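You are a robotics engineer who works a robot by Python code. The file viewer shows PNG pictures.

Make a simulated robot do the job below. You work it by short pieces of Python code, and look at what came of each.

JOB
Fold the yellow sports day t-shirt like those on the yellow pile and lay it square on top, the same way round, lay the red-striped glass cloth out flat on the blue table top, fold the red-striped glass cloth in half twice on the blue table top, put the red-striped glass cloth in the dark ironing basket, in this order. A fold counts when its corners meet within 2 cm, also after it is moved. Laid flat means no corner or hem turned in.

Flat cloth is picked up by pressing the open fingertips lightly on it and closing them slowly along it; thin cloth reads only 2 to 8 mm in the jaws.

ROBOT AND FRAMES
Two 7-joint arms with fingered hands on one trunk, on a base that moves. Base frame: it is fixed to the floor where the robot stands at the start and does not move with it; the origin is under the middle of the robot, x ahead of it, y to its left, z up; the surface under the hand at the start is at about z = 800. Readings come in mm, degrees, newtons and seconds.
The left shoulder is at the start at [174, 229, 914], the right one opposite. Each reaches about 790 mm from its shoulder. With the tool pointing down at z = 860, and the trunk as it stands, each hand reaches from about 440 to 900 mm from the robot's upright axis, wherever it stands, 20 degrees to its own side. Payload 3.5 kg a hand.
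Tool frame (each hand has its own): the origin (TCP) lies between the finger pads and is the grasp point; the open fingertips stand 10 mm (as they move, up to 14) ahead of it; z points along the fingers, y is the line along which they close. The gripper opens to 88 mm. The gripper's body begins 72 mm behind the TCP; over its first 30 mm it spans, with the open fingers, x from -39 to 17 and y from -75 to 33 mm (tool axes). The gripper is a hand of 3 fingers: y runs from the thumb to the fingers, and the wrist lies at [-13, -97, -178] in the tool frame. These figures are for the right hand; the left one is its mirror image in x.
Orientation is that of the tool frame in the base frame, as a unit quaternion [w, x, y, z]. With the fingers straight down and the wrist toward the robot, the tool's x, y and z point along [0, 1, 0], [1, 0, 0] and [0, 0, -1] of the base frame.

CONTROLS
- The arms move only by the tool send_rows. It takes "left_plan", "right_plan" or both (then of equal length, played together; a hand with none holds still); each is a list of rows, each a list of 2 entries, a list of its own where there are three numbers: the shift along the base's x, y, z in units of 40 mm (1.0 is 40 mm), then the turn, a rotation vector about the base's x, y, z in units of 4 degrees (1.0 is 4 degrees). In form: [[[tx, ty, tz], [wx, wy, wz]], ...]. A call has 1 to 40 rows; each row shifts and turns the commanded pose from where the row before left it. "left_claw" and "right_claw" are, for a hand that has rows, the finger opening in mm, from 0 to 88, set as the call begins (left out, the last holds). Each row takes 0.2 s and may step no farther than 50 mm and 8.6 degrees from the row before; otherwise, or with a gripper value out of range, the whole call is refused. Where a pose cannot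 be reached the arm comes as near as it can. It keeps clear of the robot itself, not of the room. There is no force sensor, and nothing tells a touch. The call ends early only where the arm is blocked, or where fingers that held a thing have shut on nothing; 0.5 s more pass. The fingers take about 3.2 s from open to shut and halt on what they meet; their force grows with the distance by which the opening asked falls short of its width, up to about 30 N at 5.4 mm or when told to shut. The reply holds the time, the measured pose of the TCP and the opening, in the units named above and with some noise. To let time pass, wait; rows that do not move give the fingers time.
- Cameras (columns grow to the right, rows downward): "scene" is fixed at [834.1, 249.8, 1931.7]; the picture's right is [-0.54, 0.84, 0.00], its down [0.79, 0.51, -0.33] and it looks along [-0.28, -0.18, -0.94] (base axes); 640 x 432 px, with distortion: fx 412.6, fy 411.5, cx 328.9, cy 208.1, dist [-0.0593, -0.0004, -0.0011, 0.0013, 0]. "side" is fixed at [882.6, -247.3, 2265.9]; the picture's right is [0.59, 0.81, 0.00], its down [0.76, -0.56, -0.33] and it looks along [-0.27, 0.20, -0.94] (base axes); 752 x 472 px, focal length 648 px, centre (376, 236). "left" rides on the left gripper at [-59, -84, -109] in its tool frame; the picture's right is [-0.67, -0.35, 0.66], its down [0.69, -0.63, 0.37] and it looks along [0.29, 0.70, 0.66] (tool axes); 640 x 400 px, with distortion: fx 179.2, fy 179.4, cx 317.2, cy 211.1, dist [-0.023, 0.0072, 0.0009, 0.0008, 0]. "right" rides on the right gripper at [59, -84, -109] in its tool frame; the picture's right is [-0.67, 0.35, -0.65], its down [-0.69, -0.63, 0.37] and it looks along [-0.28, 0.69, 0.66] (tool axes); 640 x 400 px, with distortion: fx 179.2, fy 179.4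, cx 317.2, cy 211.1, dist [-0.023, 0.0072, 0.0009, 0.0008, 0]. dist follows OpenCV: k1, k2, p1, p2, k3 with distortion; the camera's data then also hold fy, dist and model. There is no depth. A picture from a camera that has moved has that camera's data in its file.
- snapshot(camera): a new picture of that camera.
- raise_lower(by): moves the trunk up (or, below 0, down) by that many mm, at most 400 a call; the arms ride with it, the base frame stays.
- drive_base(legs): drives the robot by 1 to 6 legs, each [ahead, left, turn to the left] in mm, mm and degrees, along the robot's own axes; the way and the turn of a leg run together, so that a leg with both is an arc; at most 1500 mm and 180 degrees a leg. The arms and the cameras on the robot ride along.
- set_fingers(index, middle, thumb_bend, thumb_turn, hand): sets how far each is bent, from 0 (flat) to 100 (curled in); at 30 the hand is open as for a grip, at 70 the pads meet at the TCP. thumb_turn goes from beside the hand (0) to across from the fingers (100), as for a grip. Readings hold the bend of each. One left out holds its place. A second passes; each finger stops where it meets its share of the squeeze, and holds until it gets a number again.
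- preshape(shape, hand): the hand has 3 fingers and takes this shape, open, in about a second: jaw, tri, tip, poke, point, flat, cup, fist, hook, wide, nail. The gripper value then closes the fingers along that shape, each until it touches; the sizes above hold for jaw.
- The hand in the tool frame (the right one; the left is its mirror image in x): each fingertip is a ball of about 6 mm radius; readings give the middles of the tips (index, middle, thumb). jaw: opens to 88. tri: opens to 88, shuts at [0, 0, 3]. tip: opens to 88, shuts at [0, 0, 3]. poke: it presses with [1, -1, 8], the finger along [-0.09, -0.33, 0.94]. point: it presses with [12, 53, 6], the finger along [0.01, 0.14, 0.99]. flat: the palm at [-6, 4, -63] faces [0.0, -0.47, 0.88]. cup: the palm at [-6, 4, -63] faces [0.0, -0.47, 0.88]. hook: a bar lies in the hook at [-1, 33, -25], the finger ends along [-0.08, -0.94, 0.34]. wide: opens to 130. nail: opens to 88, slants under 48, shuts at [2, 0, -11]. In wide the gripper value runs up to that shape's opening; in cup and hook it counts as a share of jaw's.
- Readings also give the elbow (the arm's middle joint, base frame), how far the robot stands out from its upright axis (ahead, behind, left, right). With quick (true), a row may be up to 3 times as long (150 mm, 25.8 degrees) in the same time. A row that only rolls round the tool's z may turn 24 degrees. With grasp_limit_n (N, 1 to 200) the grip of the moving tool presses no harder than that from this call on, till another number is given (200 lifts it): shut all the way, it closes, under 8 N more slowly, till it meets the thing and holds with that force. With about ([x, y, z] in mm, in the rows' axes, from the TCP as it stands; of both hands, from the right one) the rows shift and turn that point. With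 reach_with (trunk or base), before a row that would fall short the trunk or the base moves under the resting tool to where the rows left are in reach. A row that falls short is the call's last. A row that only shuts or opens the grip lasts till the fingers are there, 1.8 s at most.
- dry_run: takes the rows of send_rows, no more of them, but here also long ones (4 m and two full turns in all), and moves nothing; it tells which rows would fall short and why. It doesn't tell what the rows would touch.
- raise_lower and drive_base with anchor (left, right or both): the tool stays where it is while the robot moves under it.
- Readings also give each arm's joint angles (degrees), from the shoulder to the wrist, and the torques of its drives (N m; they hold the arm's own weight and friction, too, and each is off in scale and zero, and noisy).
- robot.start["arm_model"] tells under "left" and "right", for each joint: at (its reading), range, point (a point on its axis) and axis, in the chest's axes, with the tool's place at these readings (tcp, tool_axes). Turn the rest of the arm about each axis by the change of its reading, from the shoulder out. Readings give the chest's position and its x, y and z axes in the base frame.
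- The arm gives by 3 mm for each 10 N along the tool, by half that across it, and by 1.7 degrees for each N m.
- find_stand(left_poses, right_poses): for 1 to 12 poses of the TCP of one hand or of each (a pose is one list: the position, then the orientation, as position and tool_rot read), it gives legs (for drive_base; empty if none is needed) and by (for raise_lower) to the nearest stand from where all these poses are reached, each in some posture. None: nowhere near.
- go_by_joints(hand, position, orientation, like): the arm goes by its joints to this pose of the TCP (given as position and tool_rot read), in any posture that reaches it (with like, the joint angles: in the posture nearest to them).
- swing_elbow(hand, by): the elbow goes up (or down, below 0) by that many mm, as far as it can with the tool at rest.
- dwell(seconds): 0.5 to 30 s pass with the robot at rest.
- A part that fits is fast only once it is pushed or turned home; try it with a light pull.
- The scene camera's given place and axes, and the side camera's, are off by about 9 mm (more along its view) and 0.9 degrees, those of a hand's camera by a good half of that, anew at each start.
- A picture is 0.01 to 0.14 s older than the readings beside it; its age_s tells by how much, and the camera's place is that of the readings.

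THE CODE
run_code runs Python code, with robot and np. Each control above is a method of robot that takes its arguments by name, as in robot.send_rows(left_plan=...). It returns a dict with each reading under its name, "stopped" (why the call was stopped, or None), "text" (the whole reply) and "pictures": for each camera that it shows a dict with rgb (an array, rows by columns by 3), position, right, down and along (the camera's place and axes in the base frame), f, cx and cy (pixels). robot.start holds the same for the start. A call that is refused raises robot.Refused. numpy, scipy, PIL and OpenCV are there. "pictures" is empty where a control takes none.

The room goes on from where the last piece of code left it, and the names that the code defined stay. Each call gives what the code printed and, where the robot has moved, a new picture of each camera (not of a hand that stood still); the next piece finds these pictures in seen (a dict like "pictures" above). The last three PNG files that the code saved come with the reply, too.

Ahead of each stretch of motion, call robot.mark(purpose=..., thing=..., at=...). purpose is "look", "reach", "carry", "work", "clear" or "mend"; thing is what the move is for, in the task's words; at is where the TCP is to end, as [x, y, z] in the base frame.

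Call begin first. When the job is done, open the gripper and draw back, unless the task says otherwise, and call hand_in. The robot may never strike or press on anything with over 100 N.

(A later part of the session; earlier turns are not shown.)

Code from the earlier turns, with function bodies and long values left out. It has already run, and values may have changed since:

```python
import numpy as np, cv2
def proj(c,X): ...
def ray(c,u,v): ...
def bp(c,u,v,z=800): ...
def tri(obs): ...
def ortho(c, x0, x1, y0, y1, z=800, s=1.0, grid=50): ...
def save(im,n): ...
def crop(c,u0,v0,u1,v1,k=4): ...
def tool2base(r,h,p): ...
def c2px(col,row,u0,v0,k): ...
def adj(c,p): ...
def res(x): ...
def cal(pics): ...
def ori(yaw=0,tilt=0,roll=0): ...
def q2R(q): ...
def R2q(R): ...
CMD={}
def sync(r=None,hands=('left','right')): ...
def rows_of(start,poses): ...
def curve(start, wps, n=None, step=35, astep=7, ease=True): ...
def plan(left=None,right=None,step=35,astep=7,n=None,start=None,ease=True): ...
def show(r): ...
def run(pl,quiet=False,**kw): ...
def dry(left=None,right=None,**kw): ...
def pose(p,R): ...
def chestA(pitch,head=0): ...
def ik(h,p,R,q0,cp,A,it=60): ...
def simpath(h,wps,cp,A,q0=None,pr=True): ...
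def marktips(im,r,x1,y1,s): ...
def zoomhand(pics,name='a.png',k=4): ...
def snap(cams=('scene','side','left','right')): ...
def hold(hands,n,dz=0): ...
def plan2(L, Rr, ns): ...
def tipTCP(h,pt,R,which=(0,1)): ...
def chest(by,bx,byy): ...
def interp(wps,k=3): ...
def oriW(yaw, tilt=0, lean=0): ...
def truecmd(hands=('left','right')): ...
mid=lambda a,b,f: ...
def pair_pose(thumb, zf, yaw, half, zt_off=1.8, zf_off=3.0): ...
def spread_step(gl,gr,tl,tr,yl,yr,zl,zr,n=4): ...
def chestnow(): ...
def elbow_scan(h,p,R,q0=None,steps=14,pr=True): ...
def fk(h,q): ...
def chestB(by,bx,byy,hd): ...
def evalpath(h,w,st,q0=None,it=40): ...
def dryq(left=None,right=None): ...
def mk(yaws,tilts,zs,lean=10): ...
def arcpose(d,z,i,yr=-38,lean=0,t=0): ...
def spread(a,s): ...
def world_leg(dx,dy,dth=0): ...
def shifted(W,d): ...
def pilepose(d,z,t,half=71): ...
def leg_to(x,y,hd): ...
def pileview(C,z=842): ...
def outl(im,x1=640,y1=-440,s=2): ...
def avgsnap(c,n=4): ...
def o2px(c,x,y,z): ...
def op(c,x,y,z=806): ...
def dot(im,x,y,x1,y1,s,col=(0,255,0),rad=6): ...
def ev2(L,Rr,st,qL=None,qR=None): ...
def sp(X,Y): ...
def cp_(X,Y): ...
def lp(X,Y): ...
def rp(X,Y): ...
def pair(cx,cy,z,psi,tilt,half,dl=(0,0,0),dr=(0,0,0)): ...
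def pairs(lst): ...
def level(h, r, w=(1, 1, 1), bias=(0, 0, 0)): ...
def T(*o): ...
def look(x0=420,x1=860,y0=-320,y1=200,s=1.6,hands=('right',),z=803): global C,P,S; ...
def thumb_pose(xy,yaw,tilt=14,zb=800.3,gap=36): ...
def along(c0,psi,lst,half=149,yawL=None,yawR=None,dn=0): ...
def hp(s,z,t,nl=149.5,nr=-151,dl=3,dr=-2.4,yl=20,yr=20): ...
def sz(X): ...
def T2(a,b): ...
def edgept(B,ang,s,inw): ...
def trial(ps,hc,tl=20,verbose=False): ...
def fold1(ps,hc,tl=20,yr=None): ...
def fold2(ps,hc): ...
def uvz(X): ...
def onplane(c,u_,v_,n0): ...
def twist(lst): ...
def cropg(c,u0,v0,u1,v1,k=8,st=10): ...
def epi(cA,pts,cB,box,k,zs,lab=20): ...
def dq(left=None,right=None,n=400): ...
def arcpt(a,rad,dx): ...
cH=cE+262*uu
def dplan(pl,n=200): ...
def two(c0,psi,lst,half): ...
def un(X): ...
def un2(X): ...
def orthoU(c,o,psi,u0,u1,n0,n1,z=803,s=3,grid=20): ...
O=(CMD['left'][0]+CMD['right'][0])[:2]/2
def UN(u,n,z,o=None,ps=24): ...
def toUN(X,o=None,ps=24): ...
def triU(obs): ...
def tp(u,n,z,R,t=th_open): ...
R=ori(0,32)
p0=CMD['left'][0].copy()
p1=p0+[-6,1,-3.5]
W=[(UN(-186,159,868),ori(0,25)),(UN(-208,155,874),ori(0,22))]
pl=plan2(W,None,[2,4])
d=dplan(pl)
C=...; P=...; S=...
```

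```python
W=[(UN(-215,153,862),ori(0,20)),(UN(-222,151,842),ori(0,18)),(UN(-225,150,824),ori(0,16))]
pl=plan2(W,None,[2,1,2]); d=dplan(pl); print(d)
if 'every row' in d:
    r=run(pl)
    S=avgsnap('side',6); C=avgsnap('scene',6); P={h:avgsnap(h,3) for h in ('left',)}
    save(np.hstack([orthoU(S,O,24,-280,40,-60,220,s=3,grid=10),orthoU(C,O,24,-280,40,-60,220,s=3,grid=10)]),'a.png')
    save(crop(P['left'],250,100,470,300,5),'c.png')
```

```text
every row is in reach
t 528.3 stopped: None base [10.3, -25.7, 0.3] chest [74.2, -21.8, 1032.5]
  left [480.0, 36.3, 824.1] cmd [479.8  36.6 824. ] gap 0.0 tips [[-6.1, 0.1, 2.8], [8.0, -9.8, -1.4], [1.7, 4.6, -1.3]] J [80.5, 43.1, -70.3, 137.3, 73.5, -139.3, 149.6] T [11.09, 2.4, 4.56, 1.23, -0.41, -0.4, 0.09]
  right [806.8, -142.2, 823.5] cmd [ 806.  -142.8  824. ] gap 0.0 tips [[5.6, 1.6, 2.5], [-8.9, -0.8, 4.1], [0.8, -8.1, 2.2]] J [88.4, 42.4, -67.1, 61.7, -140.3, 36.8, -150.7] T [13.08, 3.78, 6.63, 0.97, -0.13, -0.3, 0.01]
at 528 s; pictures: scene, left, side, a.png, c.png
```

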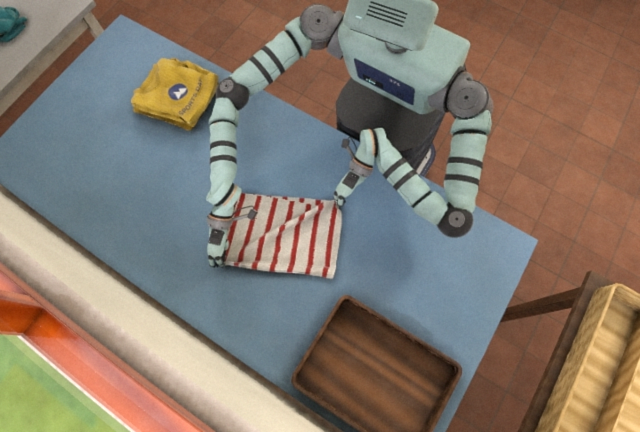

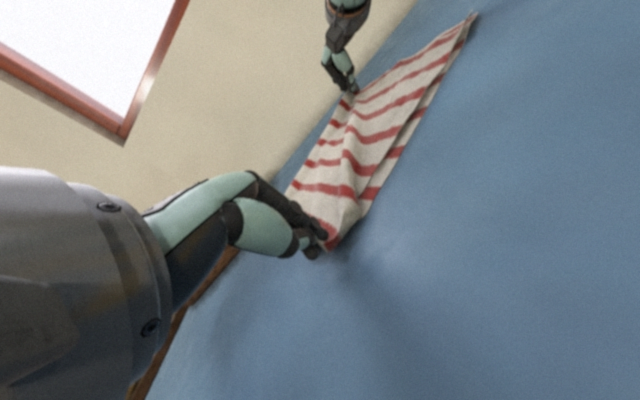

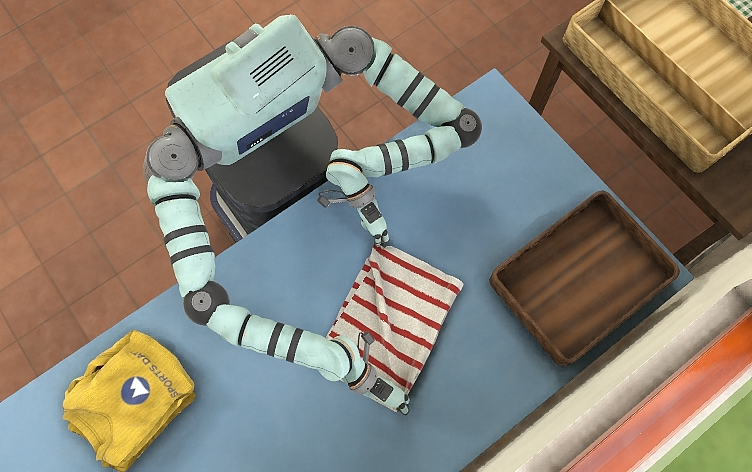

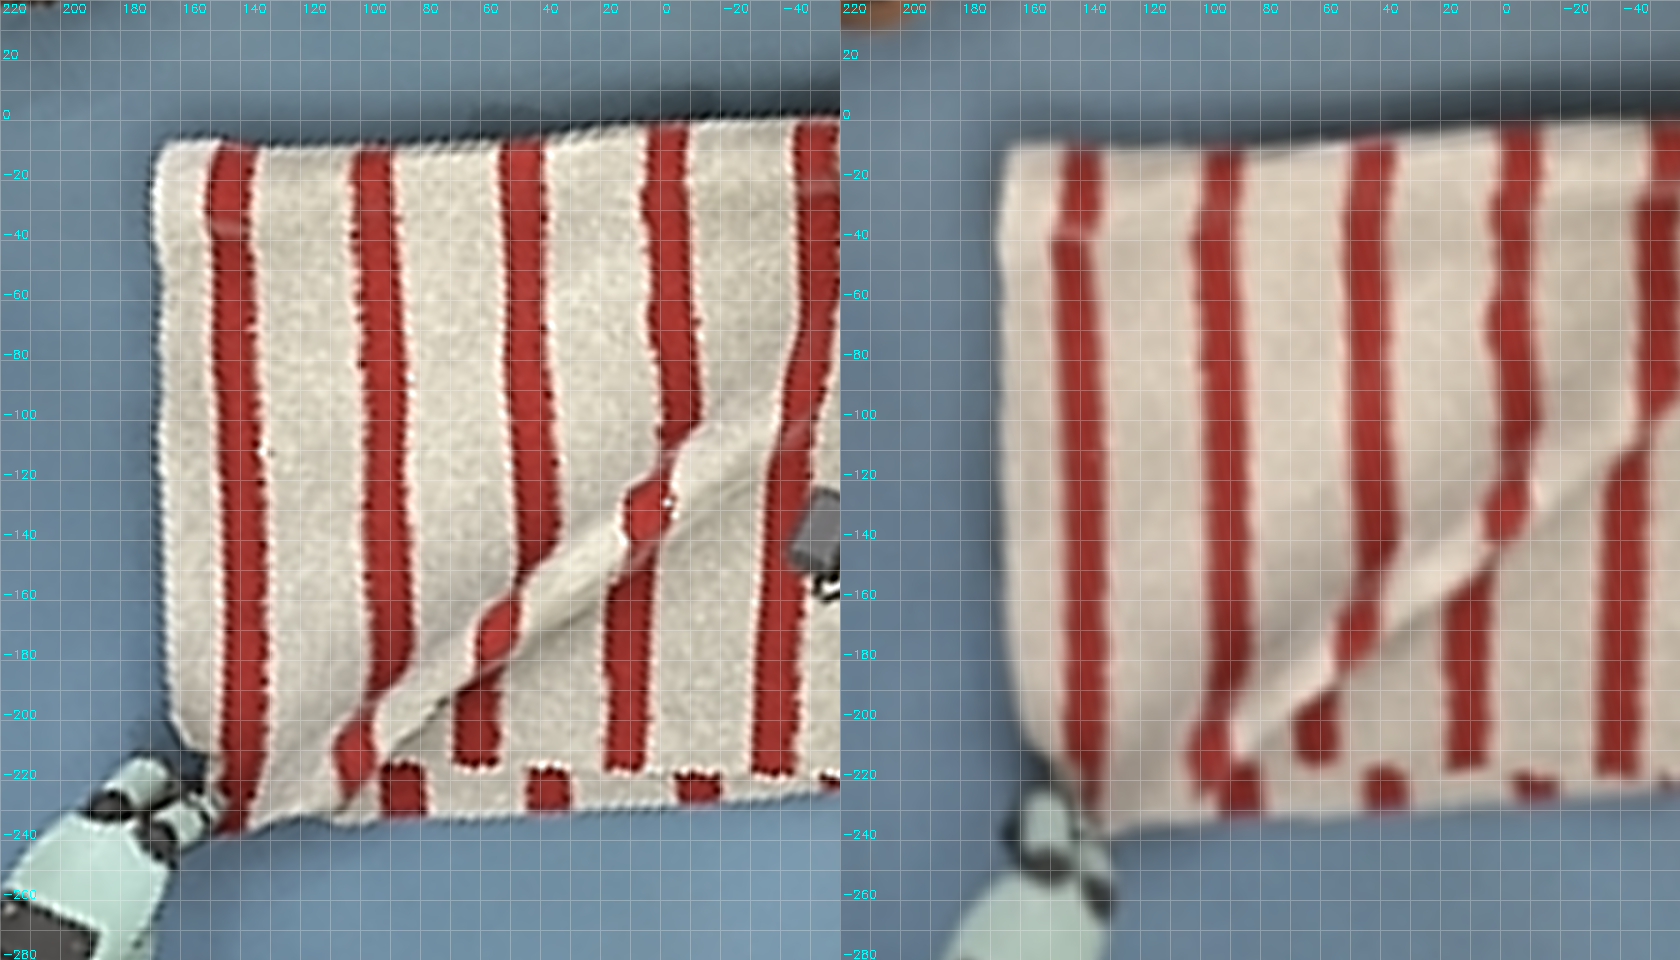

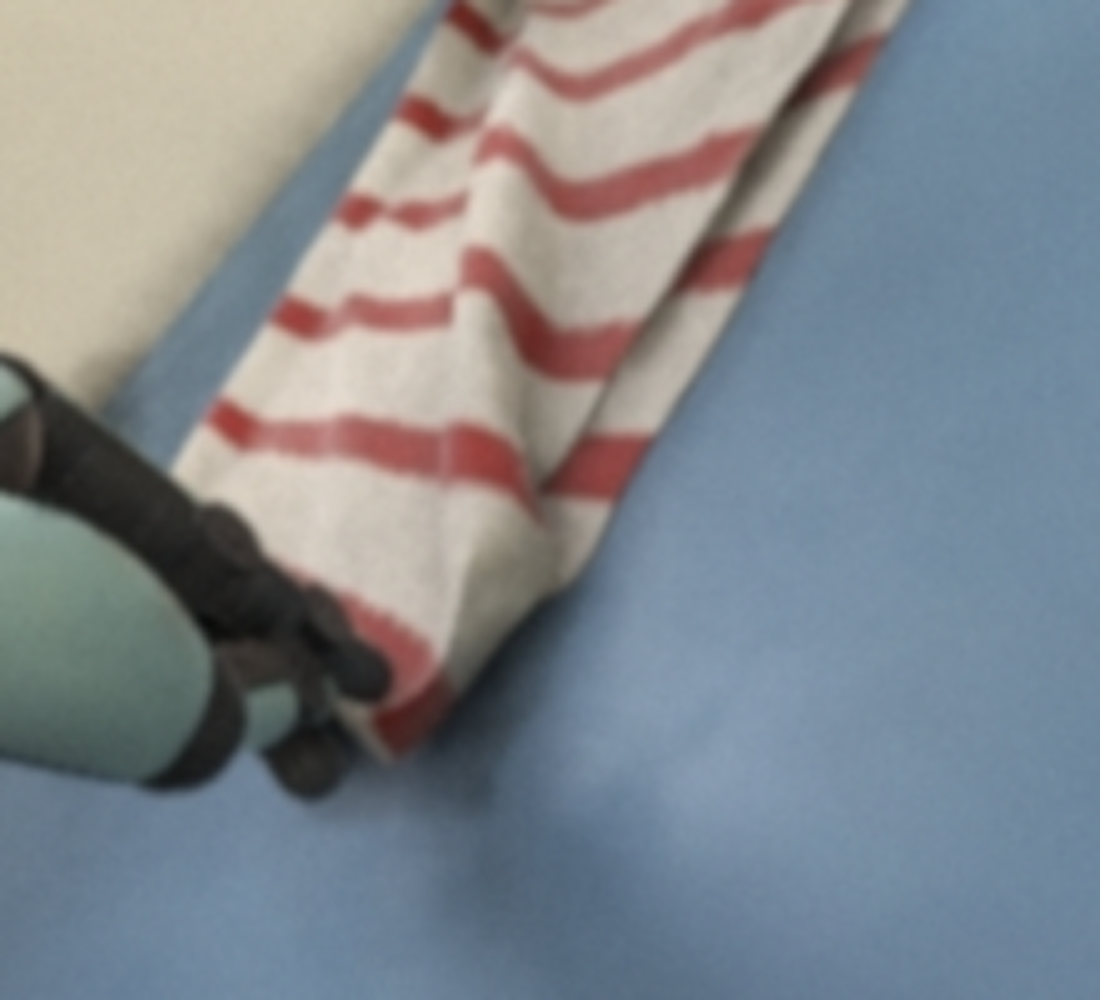

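```python
p0=CMD['left'][0].copy(); R=CMD['left'][1]
W=[(p0+[0,0,3],R),(p0+[0,0,10],R),(UN(-215,152,862),ori(3,14)),(UN(-110,150,872),ori(13,7)),(UN(-18.5,147,842),ori(22,0))]
pl=plan2(W,None,[3,2,2,3,4]); d=dplan(pl); print(d)
if 'every row' in d:
    robot.mark(purpose='mend',thing='red-striped glass cloth (left end of the crease)',at=UN(-18.5,147,809).tolist())
    r=run(pl,left_claw=28)
    S=avgsnap('side',6); C=avgsnap('scene',6); P={h:avgsnap(h,3) for h in ('left',)}
    save(np.hstack([orthoU(S,O,24,-280,40,-60,220,s=3,grid=10),orthoU(C,O,24,-280,40,-60,220,s=3,grid=10)]),'a.png')
    save(orthoU(P['left'],O,24,-90,40,70,200,z=810,s=6,grid=10),'c.png')
```

```text
every row is in reach
t 532.4 stopped: None base [10.3, -25.7, 0.3] chest [74.8, -21.7, 1032.4]
  left [669.8, 118.2, 842.3] cmd [669.7 117.8 842. ] gap 27.8 tips [[-4.8, 20.0, 4.3], [8.1, 20.1, 2.1], [0.6, -20.4, 2.3]] J [84.2, 43.2, -52.6, 90.2, 78.9, -116.0, 115.5] T [14.75, 4.89, 5.42, 1.4, -0.37, -0.15, 0.06]
  right [807.0, -142.1, 823.6] cmd [ 806.  -142.8  824. ] gap 0.0 tips [[5.6, 1.6, 2.5], [-8.9, -0.8, 4.1], [0.8, -8.1, 2.2]] J [88.4, 42.5, -67.0, 62.0, -140.4, 36.9, -150.6] T [12.87, 4.25, 6.59, 1.34, -0.11, -0.32, 0.02]
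at 532 s; pictures: scene, left, side, a.png, c.png
```

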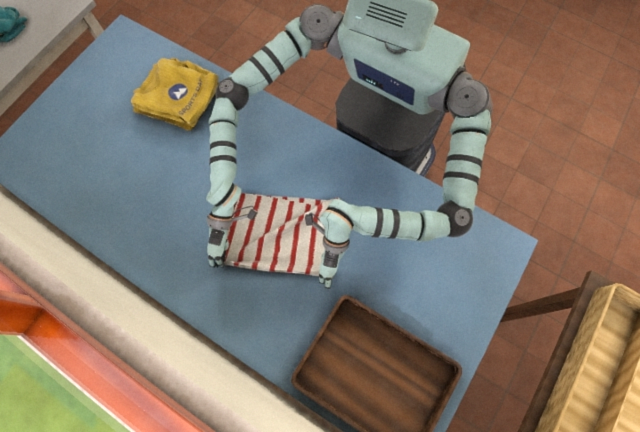

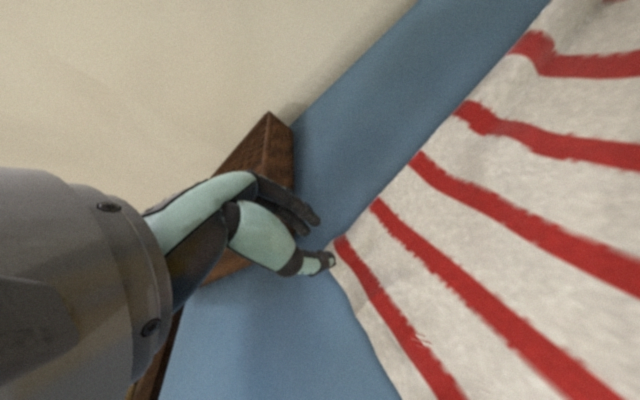

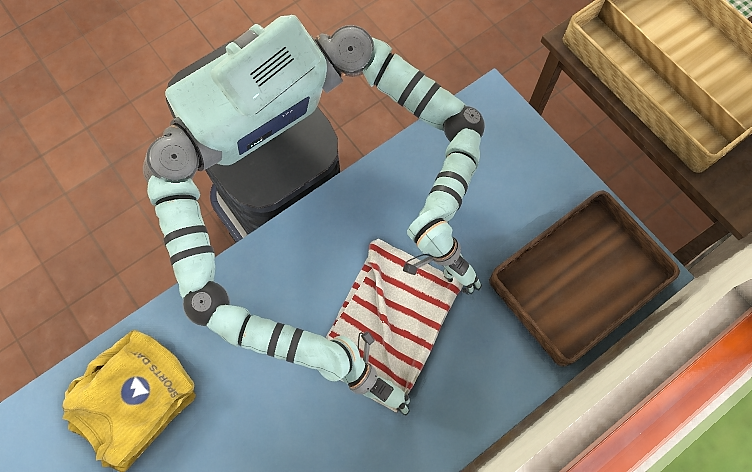

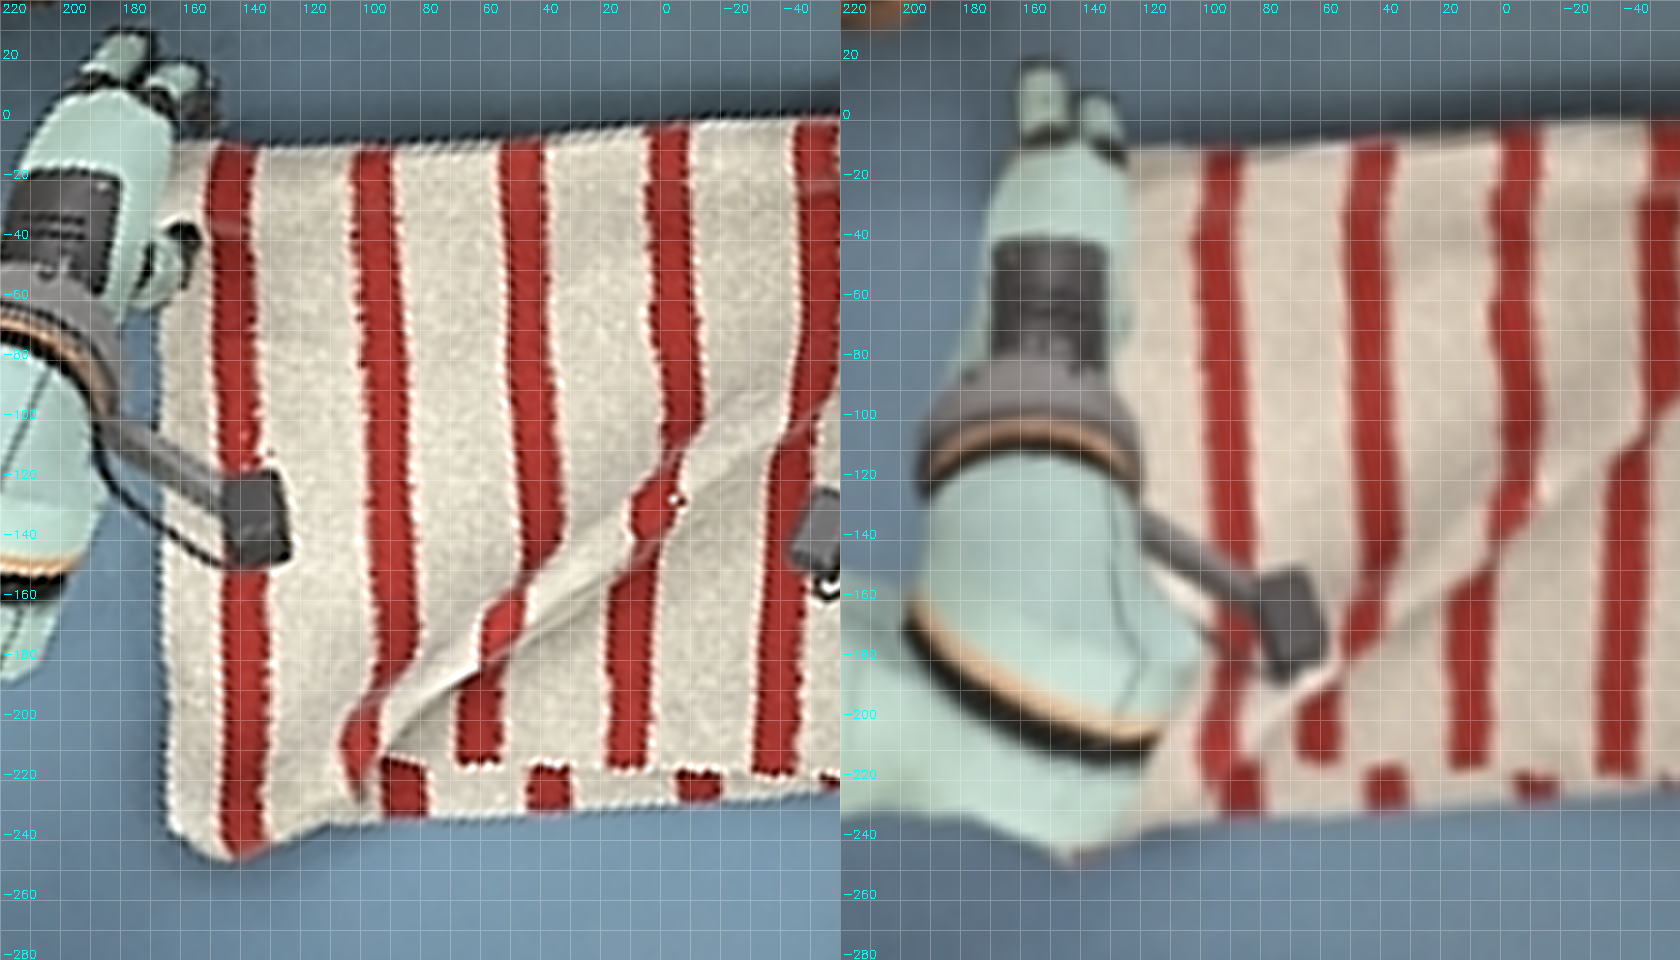

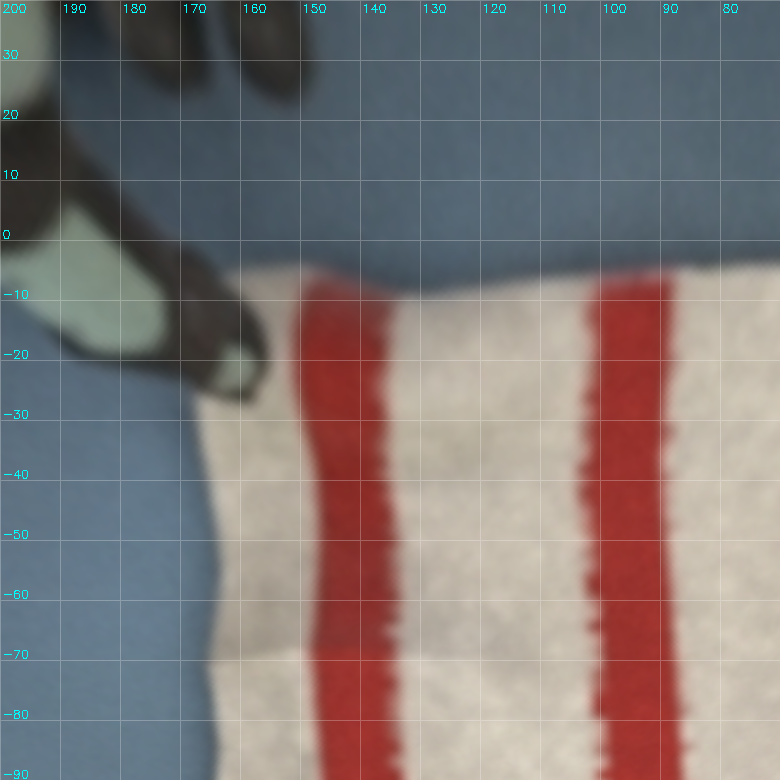

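```python
R=ori(22,0); W=[(UN(-18.5,146,820),R),(UN(-18.5,146,808.6),R)]
r=run(plan2(W,None,[2,2]))
P=snap(('left',)); a=crop(P['left'],250,150,430,330,4)
r=run(hold(('left',),7),left_claw=0)
S=avgsnap('side',6); C=avgsnap('scene',6); P={h:avgsnap(h,3) for h in ('left',)}
save(np.hstack([orthoU(S,O,24,-280,40,-60,220,s=3,grid=10),orthoU(C,O,24,-280,40,-60,220,s=3,grid=10)]),'a.png')
save(np.hstack([a,crop(P['left'],250,150,430,330,4)]),'c.png')
```

```text
t 533.5 stopped: None base [10.3, -25.7, 0.3] chest [73.7, -21.9, 1032.7]
  left [669.5, 117.1, 811.5] cmd [670.1 116.9 808.6] gap 27.8 tips [[-4.8, 20.0, 4.3], [8.1, 20.1, 2.1], [-0.5, -19.7, 2.2]] J [81.2, 42.0, -53.8, 89.4, 73.8, -112.0, 114.4] T [12.24, 3.52, 4.32, 0.83, -0.04, -0.02, -0.05]
  right [806.2, -142.7, 824.1] cmd [ 806.  -142.8  824. ] gap 0.0 tips [[5.6, 1.6, 2.5], [-8.9, -0.8, 4.1], [0.8, -8.1, 2.2]] J [88.4, 42.5, -67.1, 61.9, -140.3, 36.8, -150.7] T [13.06, 3.62, 6.72, 0.79, -0.05, -0.42, -0.03]
t 536.5 stopped: None base [10.3, -25.7, 0.3] chest [73.8, -21.9, 1032.5]
  left [669.7, 116.9, 811.6] cmd [670.1 116.9 808.6] gap 0.0 tips [[-4.8, -0.9, 2.4], [8.6, 1.8, 2.6], [1.6, -8.2, 2.8]] J [81.3, 42.0, -53.8, 89.4, 73.8, -112.0, 114.3] T [12.12, 4.39, 3.97, 0.79, 0.05, -0.12, -0.01]
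  right [806.4, -142.6, 823.9] cmd [ 806.  -142.8  824. ] gap 0.0 tips [[5.6, 1.6, 2.5], [-8.9, -0.8, 4.1], [0.8, -8.1, 2.2]] J [88.4, 42.4, -67.1, 61.8, -140.2, 36.8, -150.8] T [13.31, 3.95, 6.7, 0.92, -0.12, -0.32, 0.0]
at 537 s; pictures: scene, left, side, a.png, c.png
```

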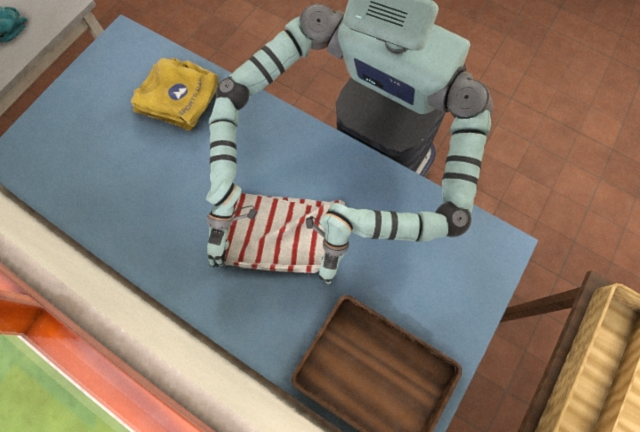

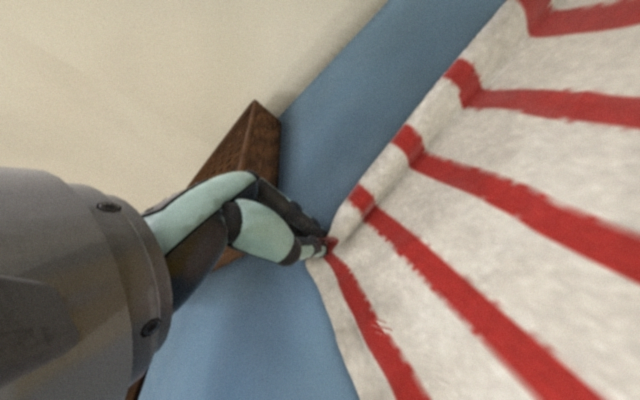

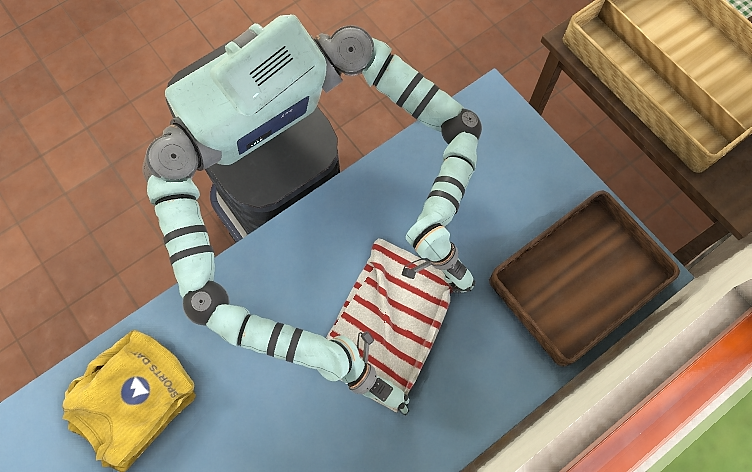

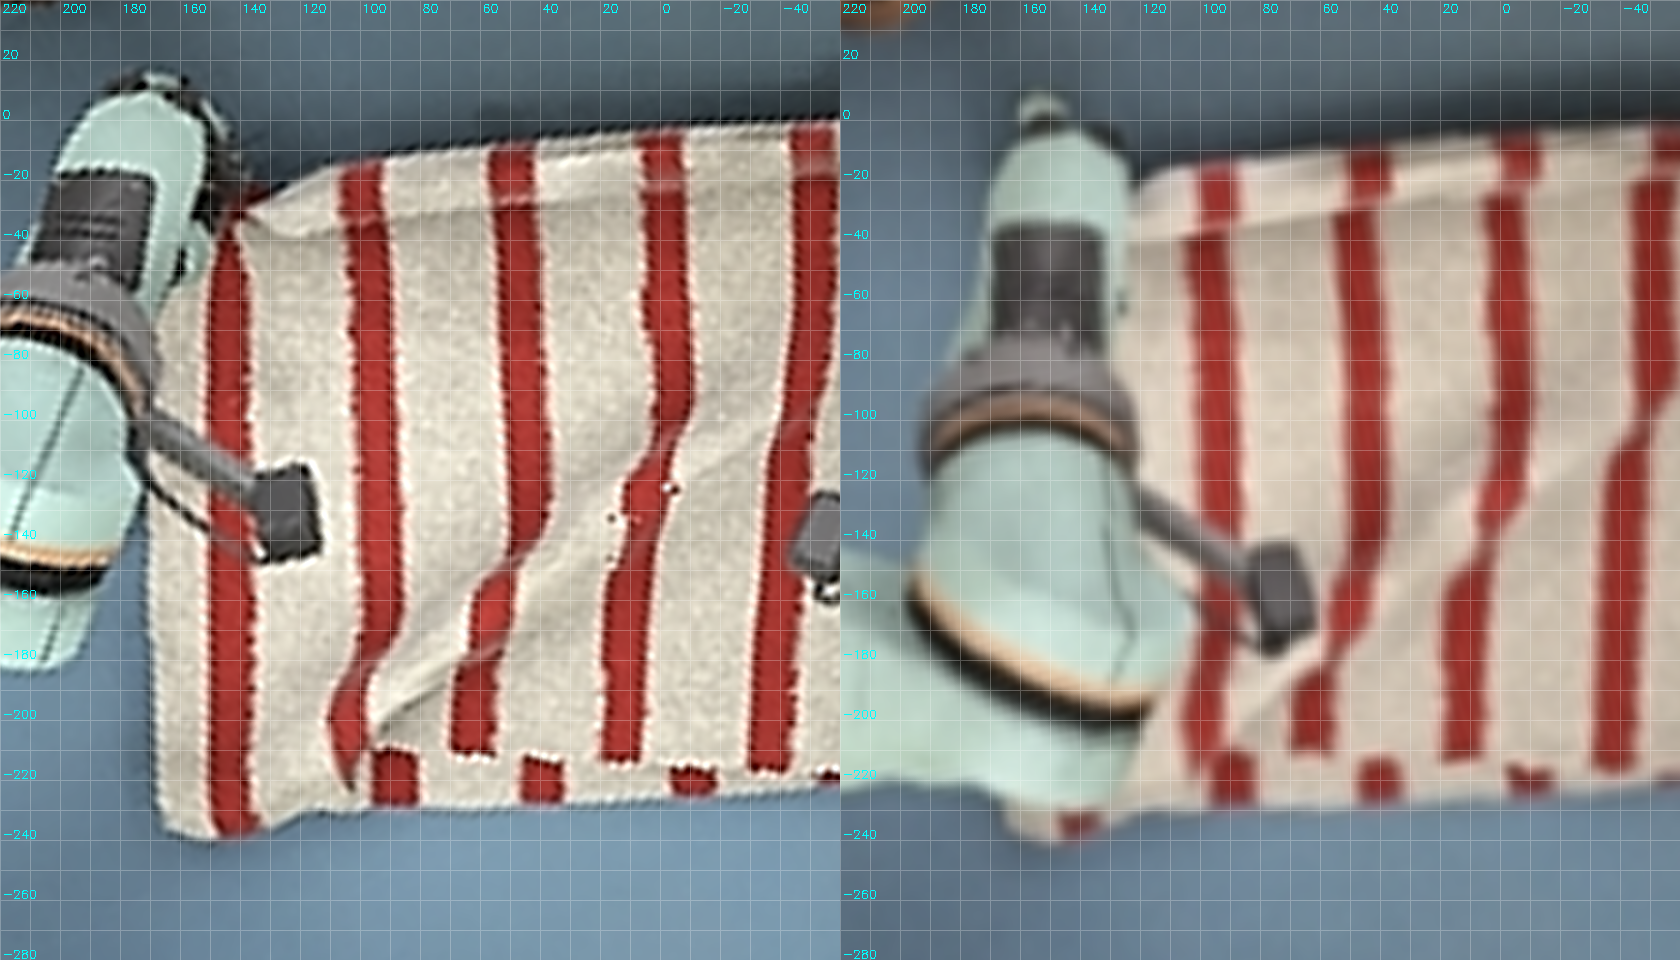

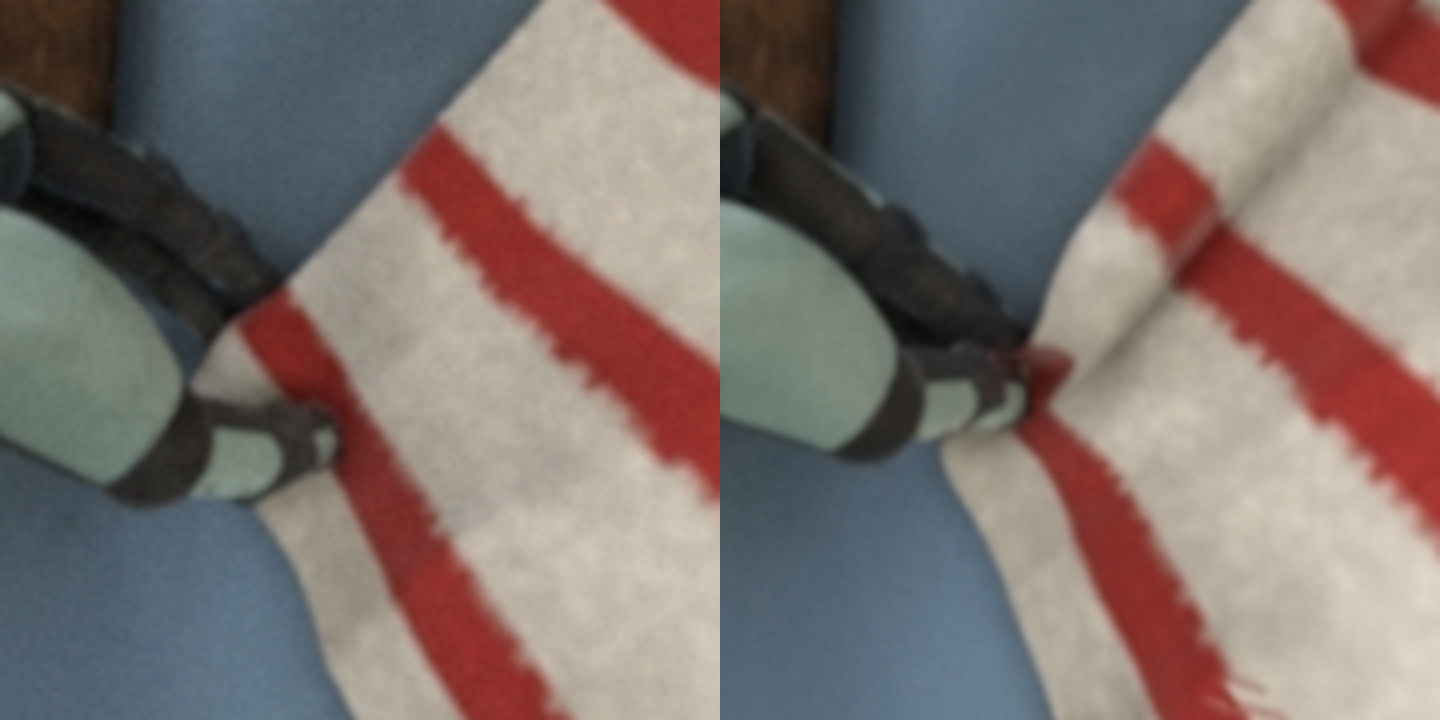

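```python
robot.mark(purpose='work',thing='red-striped glass cloth (first fold)',at=[829,-139,1068])
print(toUN(cH))
Lw=[(UN(-20,146,845),ori(22,5)),(UN(-14,146.5,940),ori(23,14)),(UN(5,148,1030),ori(24,20)),(UN(22,150,1068),ori(24,22))]
Rw=[(UN(-10,-146.5,848),ori(18,23)),(UN(-12,-146,940),ori(18,26)),(UN(5,-144.5,1030),ori(18,29)),(UN(22,-142.5,1068),ori(18,30))]
pl=plan2(Lw,Rw,[2,4,3,4]); d=dplan(pl); print(d)
if 'every row' in d:
    r=run(pl); robot.dwell(seconds=1.2)
    P={h:avgsnap(h,2) for h in ('left','right')}; S=avgsnap('side',3); C=avgsnap('scene',3)
    save(np.hstack([P['left']['rgb'],P['right']['rgb']]),'a.png'); save(cropg(C,190,190,370,330,6),'b.png'); save(cropg(S,360,260,520,460,5),'c.png')
```

```text
[22.4 -6.1  0. ]
every row is in reach
t 540.0 stopped: None base [10.3, -25.7, 0.3] chest [74.9, -21.7, 1032.4]
  left [706.0, 137.0, 1068.4] cmd [ 705.5  137.  1068. ] gap 0.0 tips [[-4.5, -2.1, 1.7], [8.6, 1.8, 2.6], [2.1, -7.5, 1.7]] J [103.2, 45.0, -47.1, 86.8, 76.8, -128.4, 112.6] T [15.33, 3.93, 5.27, 0.47, -0.46, -0.23, 0.05]
  right [825.6, -130.1, 1067.7] cmd [ 824.5 -130.2 1068. ] gap 0.0 tips [[5.6, 1.6, 2.5], [-8.9, -0.8, 4.1], [0.8, -8.1, 2.2]] J [110.9, 45.3, -65.5, 55.5, -124.9, 48.7, -166.9] T [13.5, 3.55, 6.32, 0.38, -0.14, -0.44, 0.07]
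at 542 s; pictures: scene, right, left, side, a.png, b.png, c.png
```

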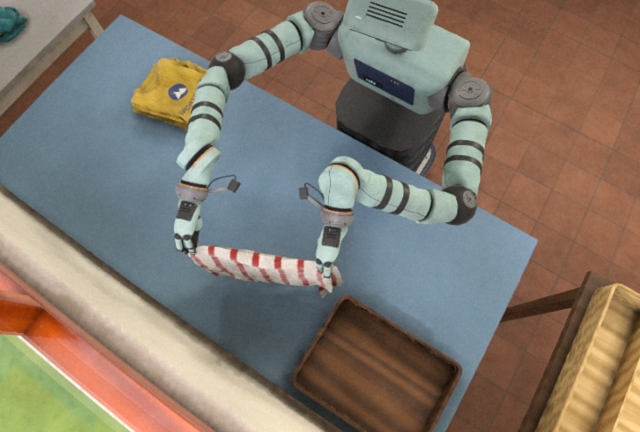

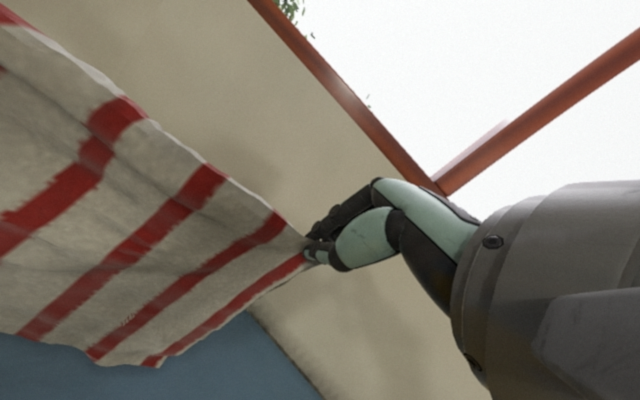

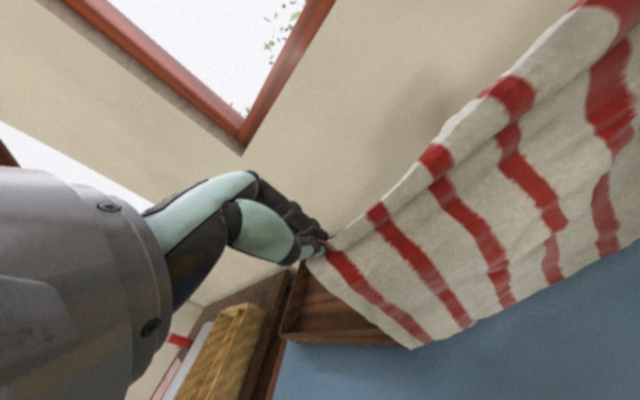

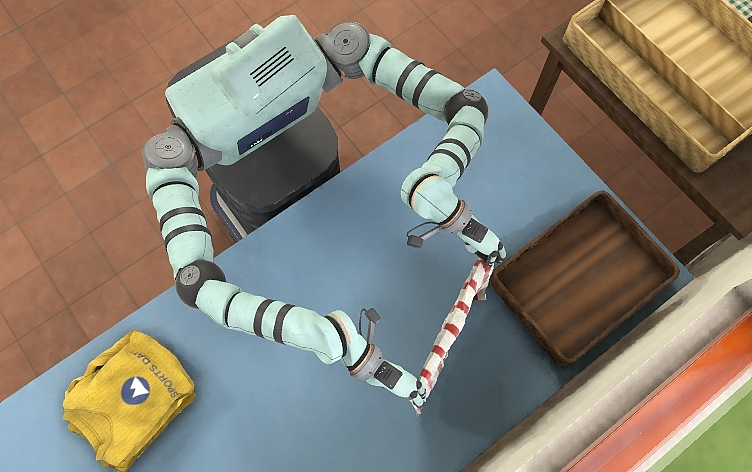

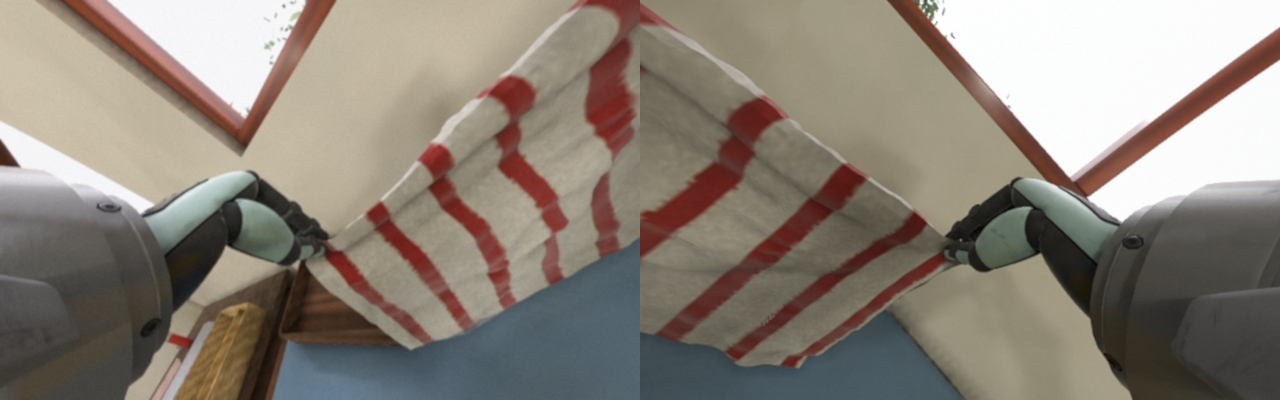

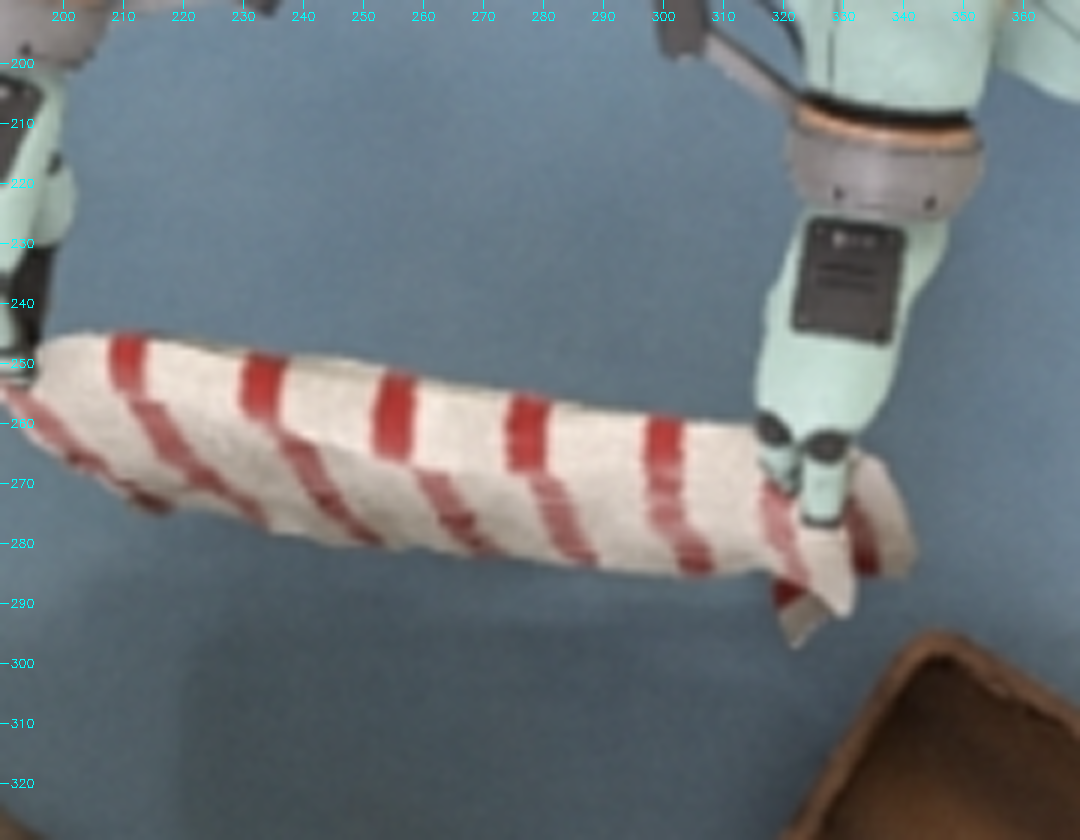

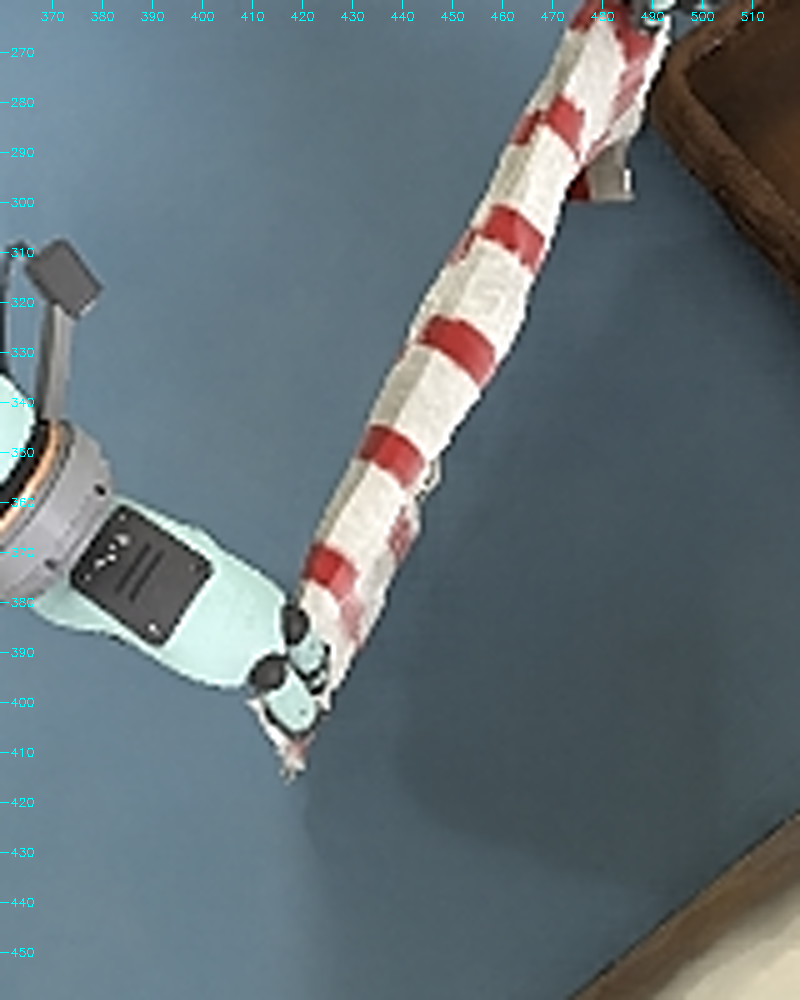

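```python
cH2=(CMD['left'][0]+CMD['right'][0])/2; print(cH2)
l2=[(-22,1052,24,22,18,30),(-60,1028,24,22,19,29),(-126,964,22,19,20,26),(-199,890,18,12,21,22),(-246,840,15,6,22,18),(-260,824,14,5,22,16)]
Lw,Rw=two(cH2,24,l2,146.3)
pl=plan2(Lw,Rw,[2,2,3,4,3,2]); d=dplan(pl); print(d)
if 'every row' in d:
    r=run(pl)
    O=(CMD['left'][0]+CMD['right'][0])[:2]/2
    S=avgsnap('side',10); C=avgsnap('scene',10); P={h:avgsnap(h,3) for h in ('left','right')}
    save(np.vstack([orthoU(S,O,24,130,260,-200,200,s=4,grid=10),orthoU(C,O,24,130,260,-200,200,s=4,grid=10)]),'a.png')
    save(np.hstack([cropg(P['left'],250,110,350,210,8),cropg(P['right'],150,0,250,100,8)]),'b.png')
```

```text
[ 764.97064759    3.41310517 1068.        ]
every row is in reach
t 545.7 stopped: None base [10.3, -25.7, 0.3] chest [73.7, -22.6, 1032.0]
  left [468.1, 30.9, 824.2] cmd [467.9  31.3 824. ] gap 0.0 tips [[-4.5, -2.1, 1.7], [8.6, 1.8, 2.6], [3.1, -8.0, 3.0]] J [103.1, 42.2, -84.2, 130.9, 98.1, -131.8, 171.9] T [12.12, 3.43, 4.94, 0.26, -0.24, -0.3, 0.03]
  right [587.9, -236.2, 823.4] cmd [ 587. -236.  824.] gap 0.0 tips [[5.6, 1.6, 2.5], [-8.9, -0.8, 4.1], [0.8, -8.1, 2.2]] J [74.5, 83.7, -67.1, 122.2, -153.3, 46.0, -130.0] T [7.9, 4.72, 7.06, 0.44, -0.17, -0.16, -0.01]
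at 546 s; pictures: scene, right, left, side, a.png, b.png
```

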